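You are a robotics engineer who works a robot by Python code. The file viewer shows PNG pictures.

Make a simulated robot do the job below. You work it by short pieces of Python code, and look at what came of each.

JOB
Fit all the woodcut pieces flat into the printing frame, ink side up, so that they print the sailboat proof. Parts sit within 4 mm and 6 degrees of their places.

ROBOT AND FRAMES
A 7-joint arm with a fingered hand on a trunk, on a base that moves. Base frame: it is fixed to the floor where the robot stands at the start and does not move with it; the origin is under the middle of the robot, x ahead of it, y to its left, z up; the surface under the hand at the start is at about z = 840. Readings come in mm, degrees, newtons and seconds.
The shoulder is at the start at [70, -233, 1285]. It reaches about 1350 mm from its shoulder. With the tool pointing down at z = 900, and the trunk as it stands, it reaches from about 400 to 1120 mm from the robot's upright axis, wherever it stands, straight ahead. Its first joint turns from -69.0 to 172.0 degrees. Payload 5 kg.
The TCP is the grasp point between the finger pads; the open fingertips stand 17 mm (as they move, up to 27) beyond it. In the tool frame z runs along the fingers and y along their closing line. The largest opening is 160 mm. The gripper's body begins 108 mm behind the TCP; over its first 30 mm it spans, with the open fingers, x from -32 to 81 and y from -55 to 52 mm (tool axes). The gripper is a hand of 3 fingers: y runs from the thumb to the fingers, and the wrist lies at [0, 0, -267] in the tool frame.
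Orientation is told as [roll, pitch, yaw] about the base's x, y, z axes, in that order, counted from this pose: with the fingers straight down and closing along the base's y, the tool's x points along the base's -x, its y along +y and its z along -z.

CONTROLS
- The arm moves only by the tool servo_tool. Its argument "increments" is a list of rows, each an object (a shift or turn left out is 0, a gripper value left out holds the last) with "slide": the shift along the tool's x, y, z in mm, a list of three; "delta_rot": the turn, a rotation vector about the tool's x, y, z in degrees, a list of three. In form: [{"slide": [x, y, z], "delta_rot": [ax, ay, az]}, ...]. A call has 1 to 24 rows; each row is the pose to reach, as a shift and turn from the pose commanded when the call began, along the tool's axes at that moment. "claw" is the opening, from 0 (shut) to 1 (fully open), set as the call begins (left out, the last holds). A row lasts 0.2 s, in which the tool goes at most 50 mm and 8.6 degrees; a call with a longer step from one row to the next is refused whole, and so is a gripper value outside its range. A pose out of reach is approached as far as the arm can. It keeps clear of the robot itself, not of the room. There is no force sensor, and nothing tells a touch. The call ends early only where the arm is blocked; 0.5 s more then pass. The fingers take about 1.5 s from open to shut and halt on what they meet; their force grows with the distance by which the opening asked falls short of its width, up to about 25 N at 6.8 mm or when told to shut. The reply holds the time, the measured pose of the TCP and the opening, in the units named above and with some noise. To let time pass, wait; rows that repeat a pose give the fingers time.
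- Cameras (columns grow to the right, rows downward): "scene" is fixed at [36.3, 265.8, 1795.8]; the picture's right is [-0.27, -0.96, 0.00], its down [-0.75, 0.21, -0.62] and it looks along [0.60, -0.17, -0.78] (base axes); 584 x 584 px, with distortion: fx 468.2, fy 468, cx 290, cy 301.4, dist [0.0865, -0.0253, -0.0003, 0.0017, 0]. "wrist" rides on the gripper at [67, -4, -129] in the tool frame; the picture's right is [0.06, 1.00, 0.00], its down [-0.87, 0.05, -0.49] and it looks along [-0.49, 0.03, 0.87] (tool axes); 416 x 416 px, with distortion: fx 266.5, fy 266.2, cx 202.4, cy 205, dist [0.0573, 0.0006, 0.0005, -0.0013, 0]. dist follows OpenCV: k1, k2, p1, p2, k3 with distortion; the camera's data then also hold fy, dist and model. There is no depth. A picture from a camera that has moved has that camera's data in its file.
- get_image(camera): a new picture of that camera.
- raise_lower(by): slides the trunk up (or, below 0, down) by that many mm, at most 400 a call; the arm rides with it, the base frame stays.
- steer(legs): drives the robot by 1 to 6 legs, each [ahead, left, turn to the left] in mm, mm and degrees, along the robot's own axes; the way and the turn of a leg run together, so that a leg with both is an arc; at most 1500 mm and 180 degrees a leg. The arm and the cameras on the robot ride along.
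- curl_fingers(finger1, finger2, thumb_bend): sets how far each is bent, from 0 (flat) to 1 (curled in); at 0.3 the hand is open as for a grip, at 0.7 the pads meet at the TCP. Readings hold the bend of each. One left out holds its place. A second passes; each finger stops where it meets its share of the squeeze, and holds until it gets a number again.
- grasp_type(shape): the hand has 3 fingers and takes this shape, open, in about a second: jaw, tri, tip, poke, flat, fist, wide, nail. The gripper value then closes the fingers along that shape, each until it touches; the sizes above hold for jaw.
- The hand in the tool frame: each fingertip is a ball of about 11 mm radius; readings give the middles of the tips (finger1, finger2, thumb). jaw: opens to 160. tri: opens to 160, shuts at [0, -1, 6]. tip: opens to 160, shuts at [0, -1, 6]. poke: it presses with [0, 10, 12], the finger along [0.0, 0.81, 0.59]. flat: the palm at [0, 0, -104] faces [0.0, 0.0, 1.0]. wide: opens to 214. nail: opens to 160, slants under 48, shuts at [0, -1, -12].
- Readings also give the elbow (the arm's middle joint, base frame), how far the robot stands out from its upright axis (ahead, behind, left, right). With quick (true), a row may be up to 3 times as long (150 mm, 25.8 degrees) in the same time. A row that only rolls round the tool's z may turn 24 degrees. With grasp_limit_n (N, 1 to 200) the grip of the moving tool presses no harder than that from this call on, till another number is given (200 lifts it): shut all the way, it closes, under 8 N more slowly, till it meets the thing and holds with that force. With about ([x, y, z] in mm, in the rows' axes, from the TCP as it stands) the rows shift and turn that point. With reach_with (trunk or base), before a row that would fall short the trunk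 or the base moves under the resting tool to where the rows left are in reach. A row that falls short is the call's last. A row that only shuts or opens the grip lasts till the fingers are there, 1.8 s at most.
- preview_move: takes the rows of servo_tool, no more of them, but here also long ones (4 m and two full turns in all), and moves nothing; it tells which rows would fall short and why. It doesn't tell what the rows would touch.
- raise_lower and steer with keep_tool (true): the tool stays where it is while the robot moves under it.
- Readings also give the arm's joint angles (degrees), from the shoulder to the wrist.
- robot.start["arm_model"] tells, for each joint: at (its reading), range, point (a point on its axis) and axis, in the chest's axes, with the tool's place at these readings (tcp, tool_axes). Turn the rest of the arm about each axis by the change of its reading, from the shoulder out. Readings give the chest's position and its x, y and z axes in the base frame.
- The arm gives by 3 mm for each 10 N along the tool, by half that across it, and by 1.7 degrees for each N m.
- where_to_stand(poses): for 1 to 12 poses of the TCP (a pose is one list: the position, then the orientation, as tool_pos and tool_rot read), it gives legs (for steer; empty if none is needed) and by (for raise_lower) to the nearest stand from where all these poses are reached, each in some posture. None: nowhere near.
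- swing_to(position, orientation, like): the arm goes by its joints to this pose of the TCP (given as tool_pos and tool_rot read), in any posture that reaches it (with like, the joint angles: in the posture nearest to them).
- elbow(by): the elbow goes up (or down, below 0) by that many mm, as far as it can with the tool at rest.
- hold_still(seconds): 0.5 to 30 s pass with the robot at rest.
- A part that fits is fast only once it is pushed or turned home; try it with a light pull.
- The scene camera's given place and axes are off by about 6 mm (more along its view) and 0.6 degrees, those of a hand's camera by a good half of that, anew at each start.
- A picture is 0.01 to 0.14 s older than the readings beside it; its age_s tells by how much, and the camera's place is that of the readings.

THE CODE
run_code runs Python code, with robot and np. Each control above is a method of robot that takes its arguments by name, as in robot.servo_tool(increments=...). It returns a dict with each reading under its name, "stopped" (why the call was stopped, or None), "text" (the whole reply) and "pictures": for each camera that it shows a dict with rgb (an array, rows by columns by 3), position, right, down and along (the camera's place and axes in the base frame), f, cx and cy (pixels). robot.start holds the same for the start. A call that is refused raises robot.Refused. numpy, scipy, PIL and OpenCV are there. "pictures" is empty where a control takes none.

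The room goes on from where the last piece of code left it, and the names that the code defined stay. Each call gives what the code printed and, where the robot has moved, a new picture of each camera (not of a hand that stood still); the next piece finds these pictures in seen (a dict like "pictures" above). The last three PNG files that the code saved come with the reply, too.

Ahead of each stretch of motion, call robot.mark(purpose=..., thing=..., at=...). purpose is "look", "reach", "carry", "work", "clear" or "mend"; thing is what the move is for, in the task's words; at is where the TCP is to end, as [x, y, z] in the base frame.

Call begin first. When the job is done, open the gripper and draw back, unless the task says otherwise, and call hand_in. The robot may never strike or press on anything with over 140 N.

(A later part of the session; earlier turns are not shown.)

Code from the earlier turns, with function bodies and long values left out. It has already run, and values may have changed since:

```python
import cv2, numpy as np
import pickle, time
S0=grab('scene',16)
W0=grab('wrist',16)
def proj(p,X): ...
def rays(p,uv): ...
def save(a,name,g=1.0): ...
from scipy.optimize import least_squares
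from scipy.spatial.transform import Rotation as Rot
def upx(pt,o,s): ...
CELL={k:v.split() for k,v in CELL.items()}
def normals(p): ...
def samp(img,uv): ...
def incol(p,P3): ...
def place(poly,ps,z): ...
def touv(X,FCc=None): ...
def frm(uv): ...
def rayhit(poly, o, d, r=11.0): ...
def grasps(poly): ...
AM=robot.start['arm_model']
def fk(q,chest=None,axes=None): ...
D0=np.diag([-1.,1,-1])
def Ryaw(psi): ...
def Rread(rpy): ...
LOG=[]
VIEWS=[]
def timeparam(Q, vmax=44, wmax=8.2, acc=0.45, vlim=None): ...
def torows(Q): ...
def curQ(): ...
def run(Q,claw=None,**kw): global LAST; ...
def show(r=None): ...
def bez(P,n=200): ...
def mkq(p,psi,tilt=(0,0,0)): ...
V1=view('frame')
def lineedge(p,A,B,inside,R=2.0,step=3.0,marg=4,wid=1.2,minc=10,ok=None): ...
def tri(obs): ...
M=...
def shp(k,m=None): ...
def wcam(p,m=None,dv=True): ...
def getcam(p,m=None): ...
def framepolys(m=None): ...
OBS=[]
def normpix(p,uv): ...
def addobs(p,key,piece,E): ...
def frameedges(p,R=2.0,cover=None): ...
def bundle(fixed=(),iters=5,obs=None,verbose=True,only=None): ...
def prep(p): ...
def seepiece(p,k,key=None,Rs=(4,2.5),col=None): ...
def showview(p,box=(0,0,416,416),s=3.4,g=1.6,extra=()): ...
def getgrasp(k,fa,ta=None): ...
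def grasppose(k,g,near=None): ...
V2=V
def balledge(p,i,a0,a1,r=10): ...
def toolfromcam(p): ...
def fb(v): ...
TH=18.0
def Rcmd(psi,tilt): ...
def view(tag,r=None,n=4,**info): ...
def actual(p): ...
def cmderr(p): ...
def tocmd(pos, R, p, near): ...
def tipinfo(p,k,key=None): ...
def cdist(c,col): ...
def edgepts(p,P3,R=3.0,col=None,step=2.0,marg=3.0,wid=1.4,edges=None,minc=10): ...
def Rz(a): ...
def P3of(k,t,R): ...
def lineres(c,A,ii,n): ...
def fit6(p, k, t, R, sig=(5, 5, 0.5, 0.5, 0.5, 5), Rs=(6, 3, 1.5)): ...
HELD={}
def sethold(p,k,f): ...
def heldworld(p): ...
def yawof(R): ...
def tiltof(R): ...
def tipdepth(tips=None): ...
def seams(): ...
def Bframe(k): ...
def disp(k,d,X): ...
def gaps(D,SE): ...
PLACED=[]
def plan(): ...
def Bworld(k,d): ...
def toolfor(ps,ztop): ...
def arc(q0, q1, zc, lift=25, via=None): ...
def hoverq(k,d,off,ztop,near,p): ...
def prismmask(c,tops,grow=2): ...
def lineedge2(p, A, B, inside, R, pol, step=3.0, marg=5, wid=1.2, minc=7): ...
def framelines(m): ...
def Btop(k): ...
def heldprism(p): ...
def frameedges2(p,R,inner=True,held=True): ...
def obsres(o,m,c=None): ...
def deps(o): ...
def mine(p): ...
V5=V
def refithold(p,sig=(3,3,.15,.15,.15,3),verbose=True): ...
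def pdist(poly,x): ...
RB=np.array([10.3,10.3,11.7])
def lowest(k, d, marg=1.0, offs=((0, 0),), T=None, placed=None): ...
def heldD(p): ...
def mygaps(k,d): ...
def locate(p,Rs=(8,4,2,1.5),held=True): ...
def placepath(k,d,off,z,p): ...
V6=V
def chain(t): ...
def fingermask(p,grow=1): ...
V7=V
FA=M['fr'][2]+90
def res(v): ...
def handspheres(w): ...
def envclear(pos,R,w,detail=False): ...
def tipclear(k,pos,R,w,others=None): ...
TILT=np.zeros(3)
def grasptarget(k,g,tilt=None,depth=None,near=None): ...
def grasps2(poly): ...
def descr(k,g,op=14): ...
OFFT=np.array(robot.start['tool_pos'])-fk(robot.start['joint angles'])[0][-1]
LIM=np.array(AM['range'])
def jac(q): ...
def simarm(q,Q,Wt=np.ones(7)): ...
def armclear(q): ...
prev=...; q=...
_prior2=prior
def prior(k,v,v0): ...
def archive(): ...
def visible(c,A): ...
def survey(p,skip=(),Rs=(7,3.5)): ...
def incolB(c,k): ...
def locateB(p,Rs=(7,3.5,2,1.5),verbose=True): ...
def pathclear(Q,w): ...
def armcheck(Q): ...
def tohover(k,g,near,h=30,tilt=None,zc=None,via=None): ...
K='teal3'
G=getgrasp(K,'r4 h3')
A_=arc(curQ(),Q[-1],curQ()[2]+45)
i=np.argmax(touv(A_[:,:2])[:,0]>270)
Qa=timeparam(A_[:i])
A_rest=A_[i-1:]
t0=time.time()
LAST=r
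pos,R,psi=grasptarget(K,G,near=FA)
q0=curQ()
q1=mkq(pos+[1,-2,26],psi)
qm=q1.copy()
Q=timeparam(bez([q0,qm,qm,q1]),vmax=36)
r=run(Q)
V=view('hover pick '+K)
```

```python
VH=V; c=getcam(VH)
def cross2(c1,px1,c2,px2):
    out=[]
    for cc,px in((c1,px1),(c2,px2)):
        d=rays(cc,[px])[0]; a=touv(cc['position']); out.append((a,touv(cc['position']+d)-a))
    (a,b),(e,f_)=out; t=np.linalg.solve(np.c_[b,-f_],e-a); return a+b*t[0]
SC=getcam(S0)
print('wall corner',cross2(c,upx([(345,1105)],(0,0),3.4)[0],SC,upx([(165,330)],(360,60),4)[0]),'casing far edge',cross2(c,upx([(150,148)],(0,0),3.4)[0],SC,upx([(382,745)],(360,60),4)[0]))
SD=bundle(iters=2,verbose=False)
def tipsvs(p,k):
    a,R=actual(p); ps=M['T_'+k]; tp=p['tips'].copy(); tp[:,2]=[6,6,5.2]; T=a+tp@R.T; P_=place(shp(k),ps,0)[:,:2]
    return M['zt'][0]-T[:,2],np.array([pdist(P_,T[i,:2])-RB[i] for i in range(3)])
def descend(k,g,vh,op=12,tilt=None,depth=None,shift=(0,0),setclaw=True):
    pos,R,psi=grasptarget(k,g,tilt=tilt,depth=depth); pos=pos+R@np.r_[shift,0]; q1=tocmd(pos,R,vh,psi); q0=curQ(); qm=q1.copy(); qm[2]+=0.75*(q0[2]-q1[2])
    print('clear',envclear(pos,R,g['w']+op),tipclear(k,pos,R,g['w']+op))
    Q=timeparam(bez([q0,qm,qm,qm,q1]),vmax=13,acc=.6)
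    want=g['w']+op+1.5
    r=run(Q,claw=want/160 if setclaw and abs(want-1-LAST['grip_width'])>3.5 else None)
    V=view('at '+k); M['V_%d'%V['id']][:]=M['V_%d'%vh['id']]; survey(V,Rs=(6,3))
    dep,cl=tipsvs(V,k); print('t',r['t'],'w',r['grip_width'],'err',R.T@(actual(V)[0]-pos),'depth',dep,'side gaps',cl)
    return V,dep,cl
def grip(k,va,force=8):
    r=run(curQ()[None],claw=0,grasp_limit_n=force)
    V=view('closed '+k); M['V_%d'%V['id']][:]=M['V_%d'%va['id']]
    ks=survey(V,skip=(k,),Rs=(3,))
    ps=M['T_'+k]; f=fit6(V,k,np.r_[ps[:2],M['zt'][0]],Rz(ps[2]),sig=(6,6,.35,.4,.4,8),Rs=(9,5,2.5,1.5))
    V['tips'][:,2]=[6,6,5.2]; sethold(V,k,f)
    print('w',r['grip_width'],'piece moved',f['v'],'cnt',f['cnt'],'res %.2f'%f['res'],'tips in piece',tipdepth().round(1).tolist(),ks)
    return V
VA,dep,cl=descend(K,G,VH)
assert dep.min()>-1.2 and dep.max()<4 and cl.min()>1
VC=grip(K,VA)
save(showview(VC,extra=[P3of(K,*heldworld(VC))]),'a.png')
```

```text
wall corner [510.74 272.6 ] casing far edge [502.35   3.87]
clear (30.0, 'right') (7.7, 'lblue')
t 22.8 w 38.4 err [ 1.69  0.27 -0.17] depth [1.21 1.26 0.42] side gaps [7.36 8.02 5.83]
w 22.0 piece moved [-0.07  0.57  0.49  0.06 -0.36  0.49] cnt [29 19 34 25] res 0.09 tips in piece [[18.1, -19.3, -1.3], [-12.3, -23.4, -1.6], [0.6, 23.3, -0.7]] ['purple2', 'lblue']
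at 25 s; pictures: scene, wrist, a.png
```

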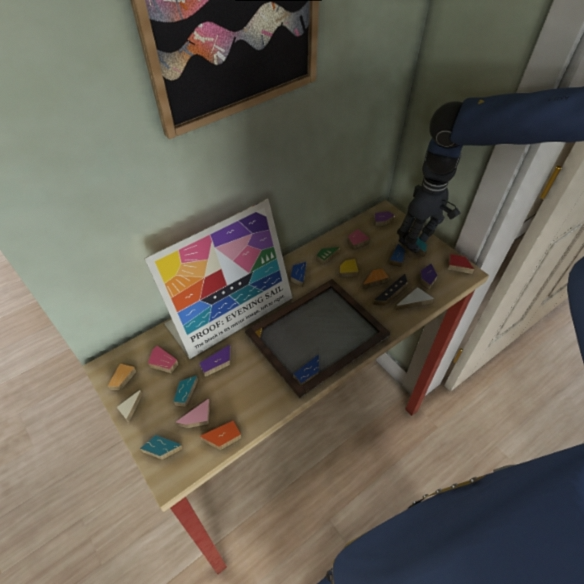

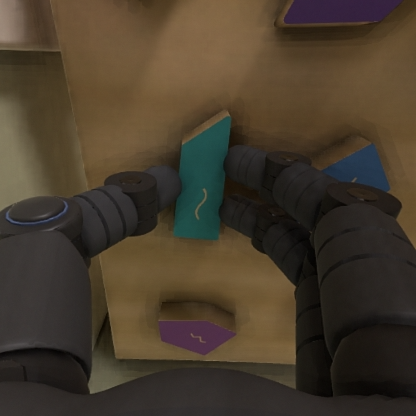

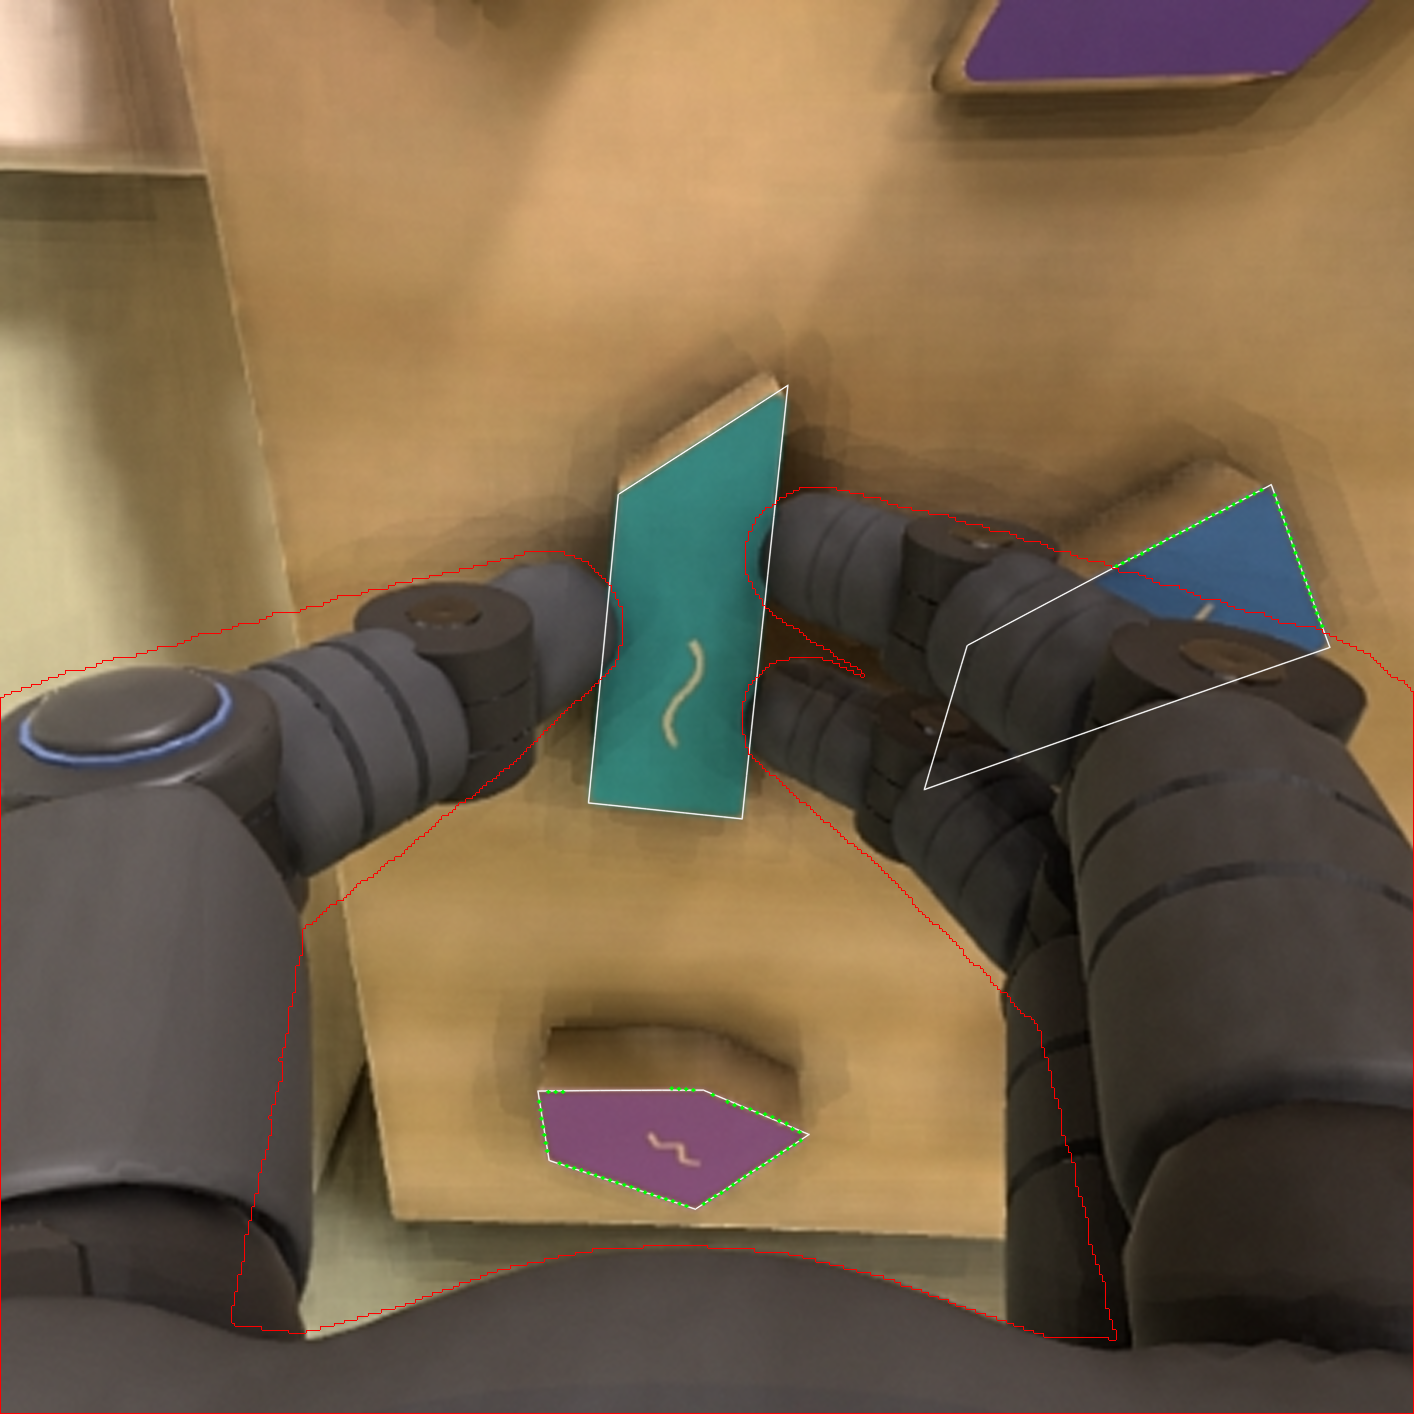

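```python
def envclear(pos,R,w,tips=None):
    S=handspheres(w) if tips is None else handspheres2(tips)
    X=pos+S[:,:3]@R.T; uv=touv(X); u,v,z=uv[:,0],uv[:,1],X[:,2]; r=S[:,3]
    tri_=np.array([[127,839],[262,839],[216,1111.]])
    dt=np.array([pdist(tri_,np.array([a,b])) for a,b in zip(v,z)]); du=np.maximum(0,np.maximum(-284-u,u-21))
    d=dict(stand=np.hypot(dt,du)-r,back=273-v-r,right=np.hypot(np.maximum(0,511-u),np.maximum(0,-85-v))-r,casing=np.hypot(np.maximum(0,500-u),np.maximum(0,np.maximum(v-8,-80-v)))-r)
    k=min(d,key=lambda k:d[k].min()); return round(float(d[k].min()),1),k
def handspheres2(tips):
    S=[]
    for t in tips:
        ch=chain(np.array(t,float))
        for (a,r0_),(b,r1_) in zip(ch[:-1],ch[1:]):
            for s in np.linspace(0,1,5): S.append([*(a+s*(b-a)),r0_+s*(r1_-r0_)])
    return np.r_[np.array(S),handspheres(40)[45:]]
def plan(rimpref=0.3):
    SE=seams(); free=[k for k in CELL if k not in PLACED]; D0_={k:Bframe(k) for k in PLACED}
    def mk(v): return {**D0_,**{k:v[3*i:3*i+3] for i,k in enumerate(free)}}
    g0=gaps(mk(np.zeros(3*len(free))),SE).ravel(); J=np.array([gaps(mk(e),SE).ravel()-g0 for e in np.eye(3*len(free))]).T
    off=np.repeat([rimpref if s[1] is None else (-0.25 if (s[0] in PLACED or s[1] in PLACED) else 0) for s in SE],2)
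    f=lambda v:np.r_[np.exp(-np.clip((g0+J@v-off),-3,9)/1.0),v*np.tile([.03,.03,.15],len(free))]
    v=least_squares(f,np.zeros(3*len(free))).x; D=mk(v)
    return D,SE,gaps(D,SE)
NOM=np.array([0.,2.,1.5])   # usual error of the arm over the frame
def carry(k,off,near,hz=7,via=None,zc=None):
    D,_,_=plan(); ps=Bworld(k,D[k]+np.r_[off,0]); pos,R=toolfor(ps,M['zb'][0]+TH+hz)
    x=R@D0; psi=np.degrees(np.arctan2(x[1,0]-x[0,1],x[0,0]+x[1,1])); psi=(psi-near+180)%360-180+near
    q1=np.r_[pos-NOM,psi,np.degrees(Rot.from_matrix(Ryaw(psi).T@R).as_rotvec())]
    Q=timeparam(arc(curQ(),q1,q1[2]+18 if zc is None else zc,via=via)); 
    pc=min(envclear(q[:3],Rcmd(q[3],q[4:]),0,HELD['tips']) for q in Q[1:]); print(len(Q),'rows; clear',pc,'phi',psi-FA)
    if len(Q)<=24: 
        tx=robot.preview_move(increments=torows(Q))['text']
        assert tx.startswith('every row'),tx
    assert pc[0]>MINCLEAR
    robot.mark(purpose='carry',thing=NAME[k],at=(pos-[0,0,13]).tolist())
    r=run(Q); show()
    V=view('hover '+k); refithold(V); locateB(V); refithold(V,verbose=False); print('held',heldD(V),'cmd err',cmderr(V)[0])
    return V
MINCLEAR=3
NAME={k:v+' woodcut piece' for k,v in dict(yellow='yellow sun',magenta='magenta',lorange='light orange',orange='orange',redor='red-orange',red='red sail',cream='cream sail',white='white sail',purple1='long violet',dpurple='dark violet corner',lpink='light pink',purple2='purple',pink='pink',green='green',hull='black hull',lblue='light blue',teal1='teal corner',blue='blue',teal2='dark teal',navy='navy',teal3='long teal').items()}
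def showB(p,box=(0,0,416,416),s=3.4,g=1.5):
    ex=[P3of(HELD['k'],*heldworld(p))] if HELD else []
    return showview(p,box,s,g,extra=ex)
VP=carry(K,[2.5,3],FA+90); save(showB(VP),'a.png')
D,SE,Gp=plan(); print(D[K],mygaps(K,D[K]),lowest(K,D[K]))
```

```text
14 rows; clear (46.4, 'right') phi 94.08777902620827
t 28.4 pos [570.9, 105.9, 891.5] err [-0.22  1.27 -0.53] [0.29 0.26 0.11] w 22.0 tips [[15.0, 20.6, 7.9], [-15.1, 21.3, 5.7], [0.4, -23.1, 5.1]] 
  q [109.7, 6.6, -116.4, 116.7, -60.4, 7.3, -8.8] elbow uv [ 273.49 -150.47] 1461.6 chest [4.5, -2.3, 1285.7]
in hand: change [ 0.02  0.27 -0.03 -0.03 -0.03  0.22] cnt [28 19 21 25] res 0.07
view corr [ 0.73 -1.02  0.72 -0.06  0.02  0.01] seen 0 moved {} res 0.25
held (array([2.43, 3.21, 0.47]), np.float64(23.508449648443275), np.float64(0.3973601638226432)) cmd err [1.05 1.96 0.04]
[-0.23 -0.85  0.17] [('navy', [0.2, 0.3]), ('rim', [1.0, 1.1])] (np.float64(878.4687088988192), 'navy')
at 28 s; pictures: scene, wrist, a.png
```

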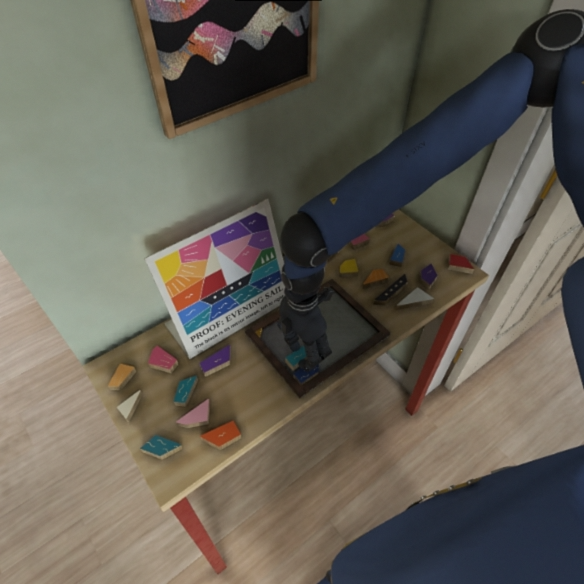

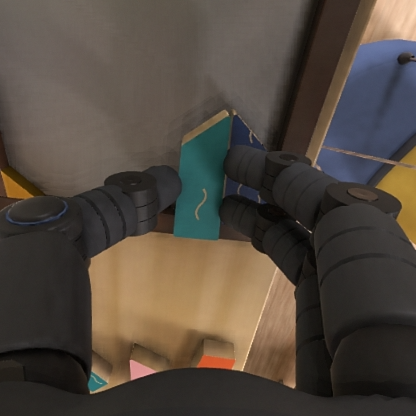

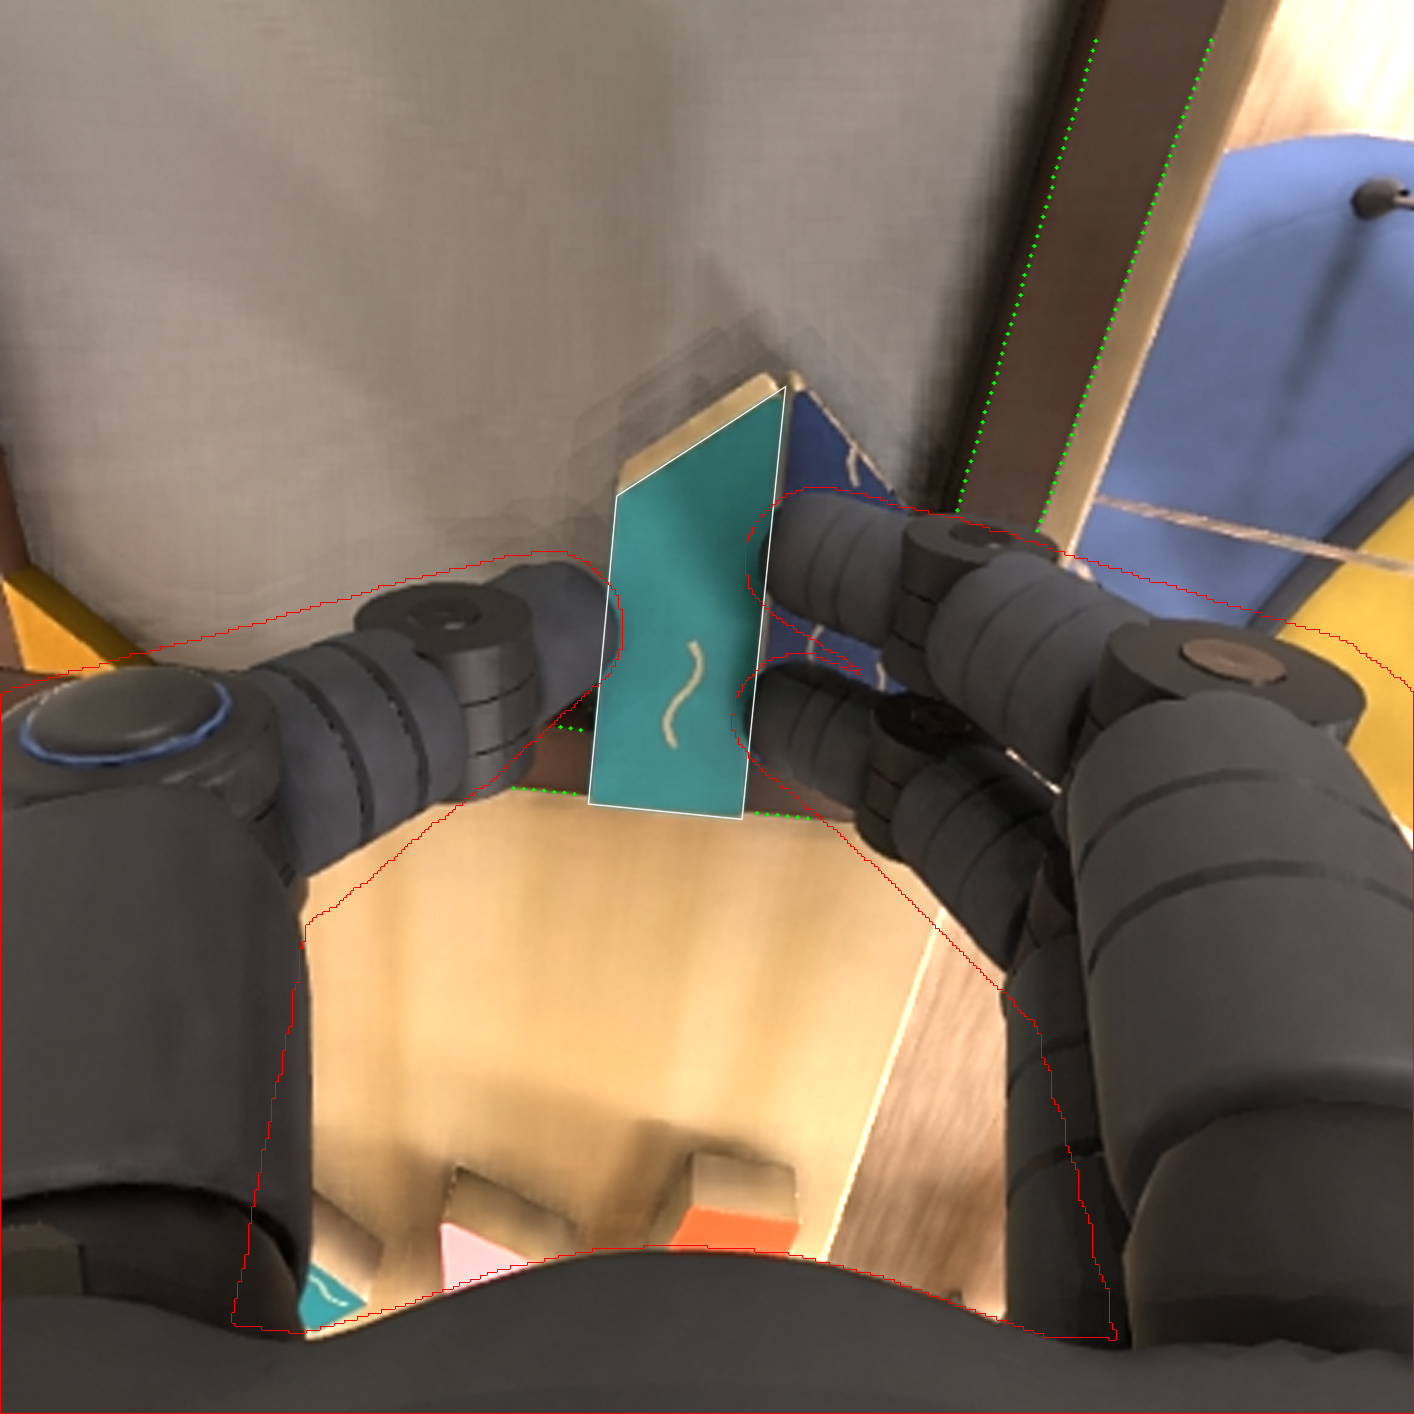

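```python
def sethold(p,k,f):
    a,R=actual(p); tp=HELD['tips'] if HELD.get('k')==k else p['tips'].copy()
    if HELD.get('k')!=k and not p.get('asym'): tp[:,2]=[6,6,5.2]
    HELD.update(k=k,t=R.T@(f['t']-a),R=R.T@f['R'],tips=tp); p['held']=dict(HELD)
HELD['tips'][:,2]=[6,6,5.2]
def syncB():
    for k in PLACED:
        ks=[o['key'] for o in OBS if o['piece']==k and o['key'][0]=='B']
        if ks: M['B_'+k]=M[max(ks,key=lambda s:int(s.split('@')[1]) if '@' in s else 1e9)].copy()
M['gold']=np.array([19.5,19.5,0.,0,0])
def goldpoly(m):
    w,h=m['fd'][:2]/2; a,b,dz,e,f_=m['gold']; return place(np.array([[-w+e,h-f_],[-w+a,h-f_],[-w+e,h-b]]),m['fr'],m['fd'][3]+dz)
_obsres2=obsres; _deps2=deps; _prior3=prior
def obsres(o,m,c=None):
    if o['key']!='gold': return _obsres2(o,m,c)
    return lineres(c or getcam(o['view'],m),goldpoly(m),o['ii'],o['n'])
def deps(o): return ['he','V_%d'%o['view']['id'],'fr','fd','gold'] if o['key']=='gold' else _deps2(o)
def prior(k,v,v0): return (v-[19.5,19.5,0,0,0])/[3,3,1,.4,.4] if k=='gold' else _prior3(k,v,v0)
def visible(c,A,far=430):
    uv=proj(c,A)
    if uv.min()<-5000 or np.linalg.norm(A.mean(0)-c['position'])>far: return False
    s=np.linspace(0,1,12,endpoint=False)[:,None,None]; q=np.round(uv*(1-s)+np.roll(uv,-1,0)*s).reshape(-1,2).astype(int)
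    q=q[(q.min(1)>3)&(q.max(1)<412)]
    return len(q)>5 and (c['mask'][q[:,1],q[:,0]]==0).sum()>=6
def incol(p,P3):
    uv=proj(p,P3); m=np.zeros(p['rgb'].shape[:2],np.uint8)
    cv2.fillPoly(m,[np.round(uv).astype(np.int32)],1)
    if p.get('mask') is not None: m[p['mask']>0]=0
    for e in(9,5,3):
        m2=cv2.erode(m,np.ones((e,e),np.uint8))
        if m2.sum()>=25: return np.median(p['rgb'][m2>0],0)
    return np.median(p['rgb'][m>0],0) if m.sum()>=8 else None
def seegold(p,R_,c=None):
    if c is None: c=getcam(p)
    c=dict(c); c['mask']=c['mask']|prismmask(c,[(Btop(k),np.array([0,0,TH])) for k in PLACED]); A=goldpoly(M)
    if visible(c,A):
        col=incol(c,A)
        if col is not None and col[0]>1.15*col[1] and col[1]>1.8*col[2]: return addobs(p,'gold',None,edgepts(c,A,R_,col))
    return 0
def locateB(p,Rs=(7,3.5,2,1.5),verbose=True):
    archive(); vk='V_%d'%p['id']; B0={k:M['B_'+k].copy() for k in PLACED}
    for R_ in Rs:
        addobs(p,'fr',None,frameedges2(p,R_,R_<3))
        c=getcam(p); c['mask']=p['mask']|(prismmask(c,[heldprism(p)]) if HELD else 0); ks=[]
        seegold(p,min(R_,4),c)
        for k in PLACED:
            if visible(c,Btop(k)) and addobs(p,'B_'+k,k,edgepts(c,Btop(k),min(R_,4),wid=1.1))>0: ks.append(k)
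        c['mask']=c['mask']|prismmask(c,[(Btop(k),np.array([0,0,TH])) for k in PLACED])
        for k in CELL:
            if k in PLACED or k==HELD.get('k'): continue
            A=place(shp(k),M['T_'+k],M['zt'][0])
            if visible(c,A) and any(o['key']=='T_'+k and o['view']['f']<400 and o['view'] is not p for o in OBS): addobs(p,'T_'+k,k,edgepts(c,A,min(R_,3)))
        if R_>2.5: bundle(obs=mine(p),only=[vk],verbose=False,iters=3)
        else:
            for k in ks: M['B_'+k]=B0[k].copy()
            SDV=bundle(obs=mine(p),only=[vk]+['B_'+k for k in ks],verbose=False,iters=4)[vk]
    mv={k:(M['B_'+k]-B0[k]).round(1).tolist() for k in ks if np.abs(M['B_'+k]-B0[k]).max()>0.35}
    if verbose: print('view corr',M[vk],'sd',SDV[:3],'seen',len(ks),'moved',mv,'res %.2f'%np.median(np.abs(np.concatenate([o['res'] for o in mine(p)]))))
def overlay(p,box,s,polys=(),pts=(),g=1.4):
    x0,y0,x1,y1=box
    im=np.clip(cv2.resize(p['rgb'][y0:y1,x0:x1].astype(np.float32),None,fx=s,fy=s,interpolation=cv2.INTER_CUBIC)*g,0,255).astype(np.uint8).copy()
    T=lambda uv:np.round(((uv-[x0,y0]+0.5)*s-0.5)*16).astype(np.int32)
    for q in polys:
        qq=np.concatenate([np.linspace(q[i],q[(i+1)%len(q)],24,endpoint=False) for i in range(len(q))]); uv=proj(p,qq)
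        for a,b in zip(uv,np.roll(uv,-1,0)):
            if min(a.min(),b.min())>-5000: cv2.line(im,tuple(int(x) for x in T(a)),tuple(int(x) for x in T(b)),(255,255,255),1,cv2.LINE_AA,4)
    for uv in pts: cv2.circle(im,tuple(int(a) for a in T(np.array(uv))),24,(0,255,0),-1,cv2.LINE_AA,4)
    return im
def showview(p,box=(0,0,416,416),s=3.4,g=1.6,extra=()):
    c=getcam(p); polys=[place(a,M['fr'],M['fd'][3]) for a in framepolys()]
    for o in mine(p):
        if o['key'][0] in 'TB': polys.append(place(shp(o['piece']),M[o['key']],M['zt' if o['key'][0]=='T' else 'zb'][0]))
    pts=[o['uv'] for o in mine(p)]
    return overlay(c,box,s,polys+list(extra),np.concatenate(pts) if pts else (),g)
def gbundle(iters=3,verbose=True):
    archive(); bundle(iters=iters,verbose=verbose); syncB()
syncB()
P_=PLACED[:]; PLACED.clear()
for p in(W0,V1): print(seegold(p,2.5))
PLACED.extend(P_)
locateB(VP,(3,2,1.5)); gbundle(); print(M['gold']); locateB(VP,(2,1.5)); refithold(VP)
D,SE,Gp=plan(); print(Bframe('navy'),mygaps('navy',Bframe('navy')),'held',heldD(VP),D[K],mygaps(K,D[K]),lowest(K,D[K])[0]-M['zb'][0],tipdepth())
print('seams',np.percentile([g.mean() for s,g in zip(SE,Gp) if s[1]],[0,50,100]),'rim',np.percentile([g.mean() for s,g in zip(SE,Gp) if not s[1]],[0,50,100]))
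save(showB(VP),'a.png')
```

```text
0
9
view corr [ 1.1  -1.11  1.45 -0.19 -0.21 -0.04] sd [0.18 0.14 0.22] seen 1 moved {'navy': [0.1, -0.7, -0.2]} res 0.22
median res 0.1
he [ 0.48  2.47 -4.69 -0.12  0.15 -0.01] +- [0.35 0.35 0.32 0.06 0.08 0.09]
sc [-1.07  2.04 -4.41  0.46  0.32  0.64] +- [2.56 2.96 3.12 0.14 0.17 0.11]
fr [639.9   47.38 -67.79] +- [0.39 0.4  0.1 ]
fd [241.18 181.23  17.18 855.95] +- [0.47 0.42 0.07 0.56]
zt [858.17] +- [0.56]
zb [864.12] +- [0.74]
d [0.18] +- [0.13]
layout [238.41 177.76]
[20.44 20.39 -0.13  0.01 -0.  ]
view corr [ 0.91 -0.99  0.94 -0.05 -0.08 -0.08] sd [0.15 0.08 0.18] seen 1 moved {} res 0.15
in hand: change [-0.16 -0.08 -0.01  0.01 -0.02  0.08] cnt [28 19 21 25] res 0.06
[ 0.38 -0.71  0.3 ] [('rim', [1.9, 2.0]), ('rim', [1.0, 1.3])] held (array([2.49, 3.15, 0.4 ]), np.float64(23.595190664177153), np.float64(0.2967881037357538)) [-0.46 -0.83  0.2 ] [('navy', [0.2, 0.4]), ('rim', [1.1, 1.2])] 12.767431482500797 [[ 18.28 -19.35  -1.26]
 [-11.72 -21.92  -1.47]
 [  0.99  23.36  -0.67]]
seams [0.3  0.76 1.19] rim [0.77 1.11 1.96]
at 28 s; pictures: a.png
```

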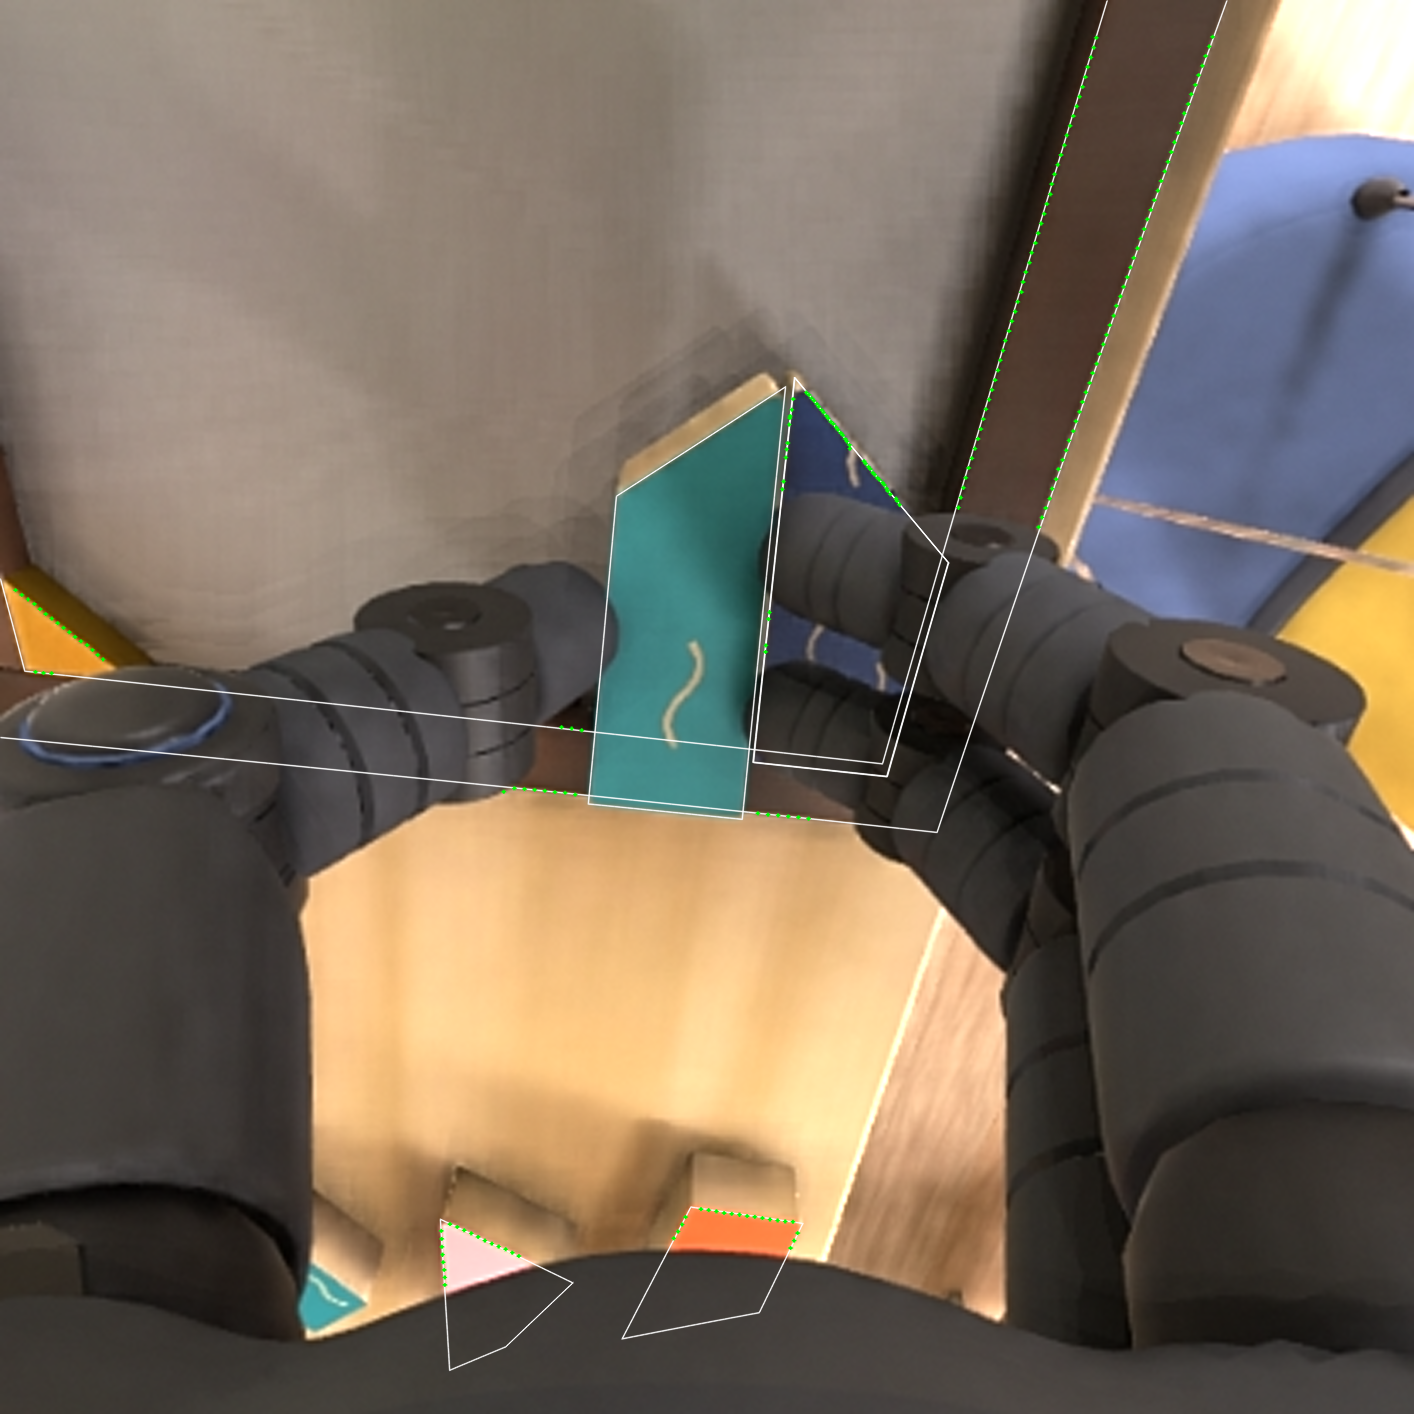

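```python
def tie(k,ids):
    nk='B_%s@%d'%(k,max(ids)); 
    for o in OBS:
        if o['piece']==k and o['key'][0]=='B' and o['view']['id'] in ids:
            if nk not in M: M[nk]=M[o['key']].copy()
            o['key']=nk
archive(); tie('navy',[V7['id'],VP['id']])
P_=PLACED[:]; H_=dict(HELD); HELD.clear()
addobs(V7,'fr',None,frameedges2(V7,1.5)); HELD.update(H_)
gbundle(5); print(M['gold'],Bframe('navy'),mygaps('navy',Bframe('navy')))
def resid(p):
    return {o['key']:{int(i):round(float(np.median(o['res'][o['ii']==i])),2) for i in np.unique(o['ii'])} for o in mine(p)}
for p in(W0,V1,V2,V5,V6,V7,VP): print(p['tag'],M['V_%d'%p['id']],{k:v for k,v in resid(p).items() if k[0]!='T'})
save(showview(V7,(130,60,300,170),9,g=2.2),'a.png')
save(overlay(getcam(V7),(130,60,300,170),9,g=2.2),'b.png')
```

```text
median res 0.101
he [ 0.35  2.53 -4.66 -0.11  0.2  -0.01] +- [0.35 0.35 0.32 0.06 0.08 0.09]
sc [-1.37  1.86 -4.31  0.47  0.31  0.64] +- [2.54 2.95 3.11 0.14 0.17 0.11]
fr [639.87  47.44 -67.76] +- [0.39 0.4  0.1 ]
fd [240.93 181.    17.21 856.18] +- [0.44 0.4  0.07 0.54]
zt [858.03] +- [0.55]
zb [863.3] +- [0.68]
d [0.18] +- [0.13]
layout [238.51 177.75]
[20.51 20.42 -0.13  0.01 -0.  ] [-0.15 -0.62  0.18] [('rim', [1.2, 1.3]), ('rim', [1.1, 1.2])]
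start [ 0.24  0.65  0.8   0.   -0.01 -0.02] {'fr': {0: -0.07, 1: -0.07}}
frame [ 0.25 -0.66 -0.46 -0.04  0.05 -0.05] {'fr': {0: 0.36, 1: -0.09, 2: -0.08, 3: 0.27, 4: -0.28, 5: 0.26, 6: 0.16, 7: -0.17}, 'gold': {0: -0.02, 1: -0.04, 2: -0.0}}
pick navy [ 0.12 -0.84 -0.19 -0.    0.03 -0.06] {'fr': {6: 0.02, 11: 0.04}}
hover navy [ 0.54 -0.18 -0.34  0.05  0.09  0.05] {'fr': {1: 0.06, 2: -0.26, 3: -0.56, 5: -0.11, 6: 0.13, 11: 0.03}}
place navy [ 1.    0.33  0.48 -0.12 -0.06  0.02] {'fr': {1: 0.03, 2: -0.2, 3: 0.27, 6: 0.13, 11: -0.34}}
released navy [ 0.72  0.06  0.04 -0.15 -0.12  0.05] {'B_navy@12': {0: 0.24, 1: 0.02, 2: 0.06, 3: -0.07}, 'fr': {1: 0.12, 2: -0.42, 3: 0.29, 6: -0.04, 11: -0.17}}
hover teal3 [ 0.93 -0.61  0.78 -0.09 -0.05 -0.1 ] {'B_navy@12': {0: -0.11, 3: 0.04}, 'fr': {2: -0.13, 3: 0.18, 6: 0.44, 7: -0.16}, 'gold': {1: 0.03, 2: -0.01}}
at 28 s; pictures: a.png, b.png
```

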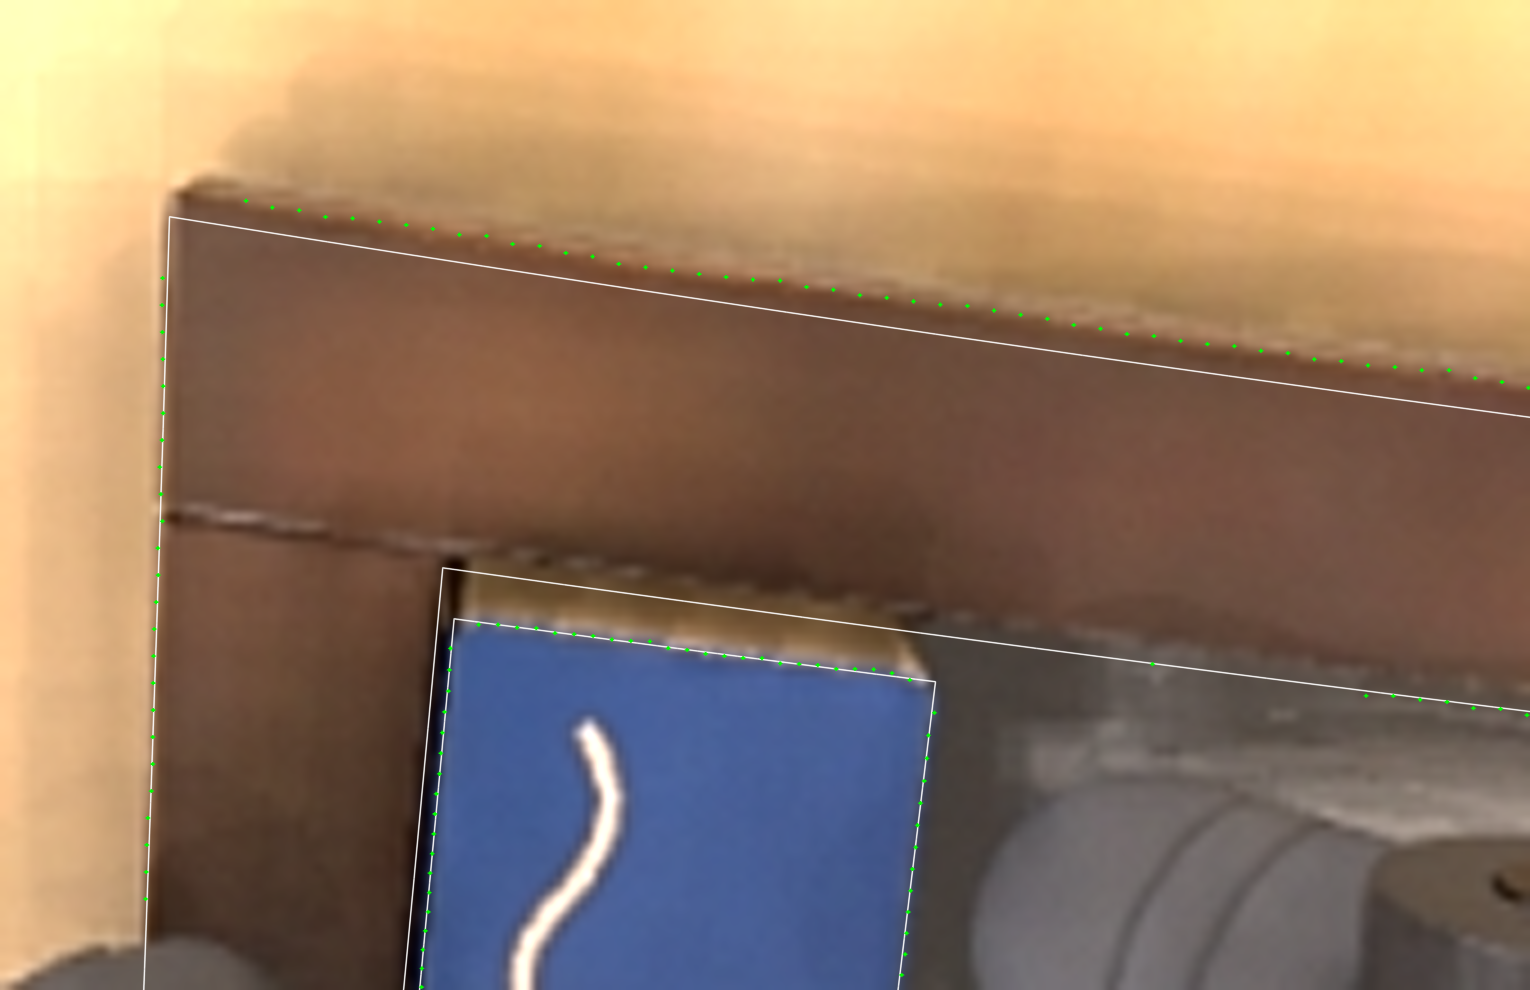

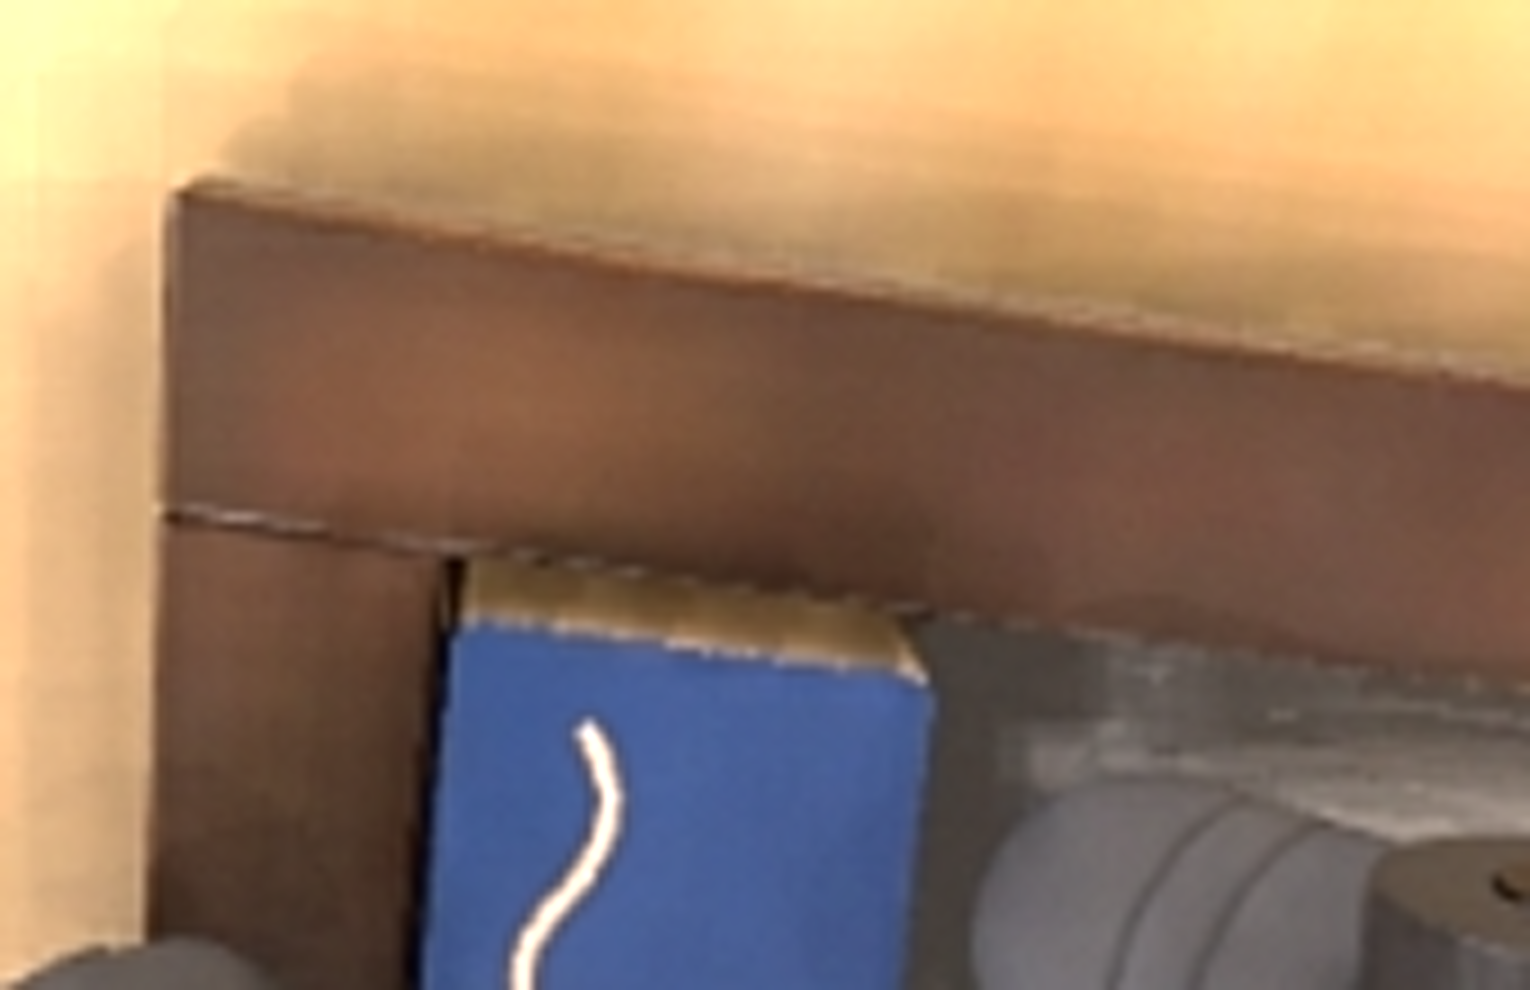

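```python
def hueedge(p,A,B,inside,R,step=3.0,marg=5,wid=1.6):
    img=p['rgb']; H,W=img.shape[:2]
    s=np.linspace(0,1,500); X=A+s[:,None]*(B-A); q=proj(p,X)
    good=(q[:,0]>R+4)&(q[:,0]<W-R-5)&(q[:,1]>R+4)&(q[:,1]<H-R-5)
    if good.sum()<5: return []
    X=X[good]; q=q[good]; c=np.r_[0,np.cumsum(np.linalg.norm(np.diff(q,axis=0),axis=1))]
    cs=np.arange(marg,c[-1]-marg,step)
    if len(cs)==0: return []
    X=np.stack([np.interp(cs,c,X[:,j]) for j in range(3)],1)
    q=proj(p,X); t=proj(p,X+(B-A)*1e-3)-q; t/=np.linalg.norm(t,axis=1)[:,None]
    nn=np.c_[t[:,1],-t[:,0]]; nn*=-np.sign(((proj(p,X+inside)-q)*nn).sum(1))[:,None]
    ts=np.arange(-R-wid,R+wid+0.01,0.1); k=int(round(wid/0.1)); g=q[:,None,:]+ts[None,:,None]*nn[:,None,:]
    pr=sum(samp(img,g+a*t[:,None,:]) for a in(-2,-1,0,1,2))/5; out=[]
    for j in range(len(q)):
        gi=np.round(g[j][[0,len(ts)//2,-1]]).astype(int)
        if p['mask'][gi[:,1],gi[:,0]].any(): continue
        f=pr[j][:,0]-1.05*pr[j][:,1]; ci=f[:-2*k]; co=f[2*k:]; cm=f[k:-k]; d=ci-co; fr=(ci-cm)/(d+1e-6)
        idx=np.where((fr[:-1]<0.5)&(fr[1:]>=0.5)&(d[:-1]>4.5))[0]
        if len(idx)==0: continue
        m=idx[np.argmax(d[idx])]; out.append(q[j]+(ts[k+m]+0.1*(0.5-fr[m])/(fr[m+1]-fr[m]))*nn[j])
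    return out
def frameedges2(p,R,inner=True,held=True,placed=None):
    c=getcam(p); tops=[(Btop(k),np.array([0,0,TH])) for k in (PLACED if placed is None else placed)]+([heldprism(p)] if HELD and held else [])
    c['mask']=p['mask']|prismmask(c,tops)
    A,B=framelines(M); N=normals(A[:4,:2]); E=[]
    for i in range(4):
        out=(c['position'][:2]-A[4+i,:2])@N[i]
        if out<3:
            for uv in lineedge2(c,A[4+i],B[4+i],np.r_[-N[i],0],R,1,minc=25): E.append((4+i,*uv))
        a,b=A[i],B[i]
        if i==0: a=a+(b-a)*0.1
        if i==3: b=b+(a-b)*0.13
        o2=(c['position'][:2]-a[:2])@N[i]
        if o2<-25 and inner:
            for uv in lineedge2(c,a,b,np.r_[N[i],0],R,-1): E.append((i,*uv))
        if o2>-3:
            for uv in hueedge(c,a,b,np.r_[N[i],0],max(R,2.5)): E.append((i,*uv))
    return E
H_=dict(HELD)
for rep in range(2):
    for p in VIEWS:
        if not any(o['key']=='fr' for o in mine(p)) and p is not VIEWS[8]: continue
        HELD.clear(); HELD.update(p.get('held',{}))
        addobs(p,'fr',None,frameedges2(p,(3.5,1.5)[rep],placed=['navy'] if p['id']>=7 else []))
    HELD.clear(); HELD.update(H_)
    gbundle(5,rep==1)
print(M['gold'],Bframe('navy'),mygaps('navy',Bframe('navy')))
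for p in VIEWS: print(p['tag'],M['V_%d'%p['id']],{k:v for k,v in resid(p).items() if k[0]!='T'})
save(showview(V7,(130,60,300,170),9,g=2.2),'a.png')
```

```text
median res 0.087
he [ 0.38  2.73 -4.55 -0.07  0.16  0.01] +- [0.35 0.36 0.32 0.06 0.08 0.09]
sc [-0.92  2.55 -4.55  0.44  0.31  0.63] +- [2.58 2.96 3.15 0.14 0.17 0.11]
fr [639.94  47.66 -67.77] +- [0.41 0.42 0.1 ]
fd [242.13 181.65  17.18 855.3 ] +- [0.56 0.46 0.09 0.6 ]
zt [858.21] +- [0.56]
zb [863.62] +- [0.72]
d [0.19] +- [0.13]
layout [238.34 177.67]
[20.47 20.24 -0.14  0.11 -0.08] [ 0.17 -0.75  0.27] [('rim', [2.2, 2.3]), ('rim', [1.3, 1.5])]
start [ 0.55  0.61  0.65  0.01 -0.02 -0.02] {'fr': {0: -0.01}}
frame [-0.24 -0.77  0.05 -0.03  0.02 -0.07] {'gold': {0: -0.09, 1: -0.08, 2: 0.02}, 'fr': {0: 0.28, 1: -0.07, 2: -0.04, 3: 0.31, 4: -0.43, 5: 0.23, 6: 0.04, 7: -0.18}}
pick navy [ 0.06 -0.7  -0.21  0.03  0.02 -0.07] {}
at navy [-1.35  0.79  0.35 -0.    0.01  0.03] {}
closed navy [-1.39  0.73  0.34  0.01  0.01  0.03] {}
hover navy [ 0.42 -0.15 -0.9   0.05  0.07  0.06] {'fr': {1: 0.05, 3: 0.0, 5: -0.12, 6: 0.01}}
place navy [ 1.06 -0.03  0.23 -0.   -0.02  0.02] {'fr': {1: 0.02, 3: -0.01, 6: -0.02}}
released navy [ 0.88 -0.09  0.01 -0.03 -0.04 -0.  ] {'B_navy@12': {0: 0.08, 1: -0.01, 2: 0.08, 3: -0.03}, 'fr': {1: 0.01, 3: 0.02, 6: -0.07}}
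way to teal3 [ 0.5  -0.12  0.48 -0.02 -0.   -0.01] {}
hover pick teal3 [ 0.55  0.06  0.74  0.    0.05 -0.03] {}
at teal3 [-1.    0.21 -1.36 -0.04 -0.06  0.03] {}
closed teal3 [-0.99  0.13 -1.17 -0.01 -0.01  0.06] {}
hover teal3 [ 0.99 -0.81  0.89 -0.01 -0.05 -0.07] {'B_navy@12': {0: 0.01, 3: 0.02}, 'gold': {1: 0.04, 2: 0.01}, 'fr': {2: -0.23, 3: 0.39, 6: 0.2, 7: -0.07}}
at 28 s; pictures: a.png
```

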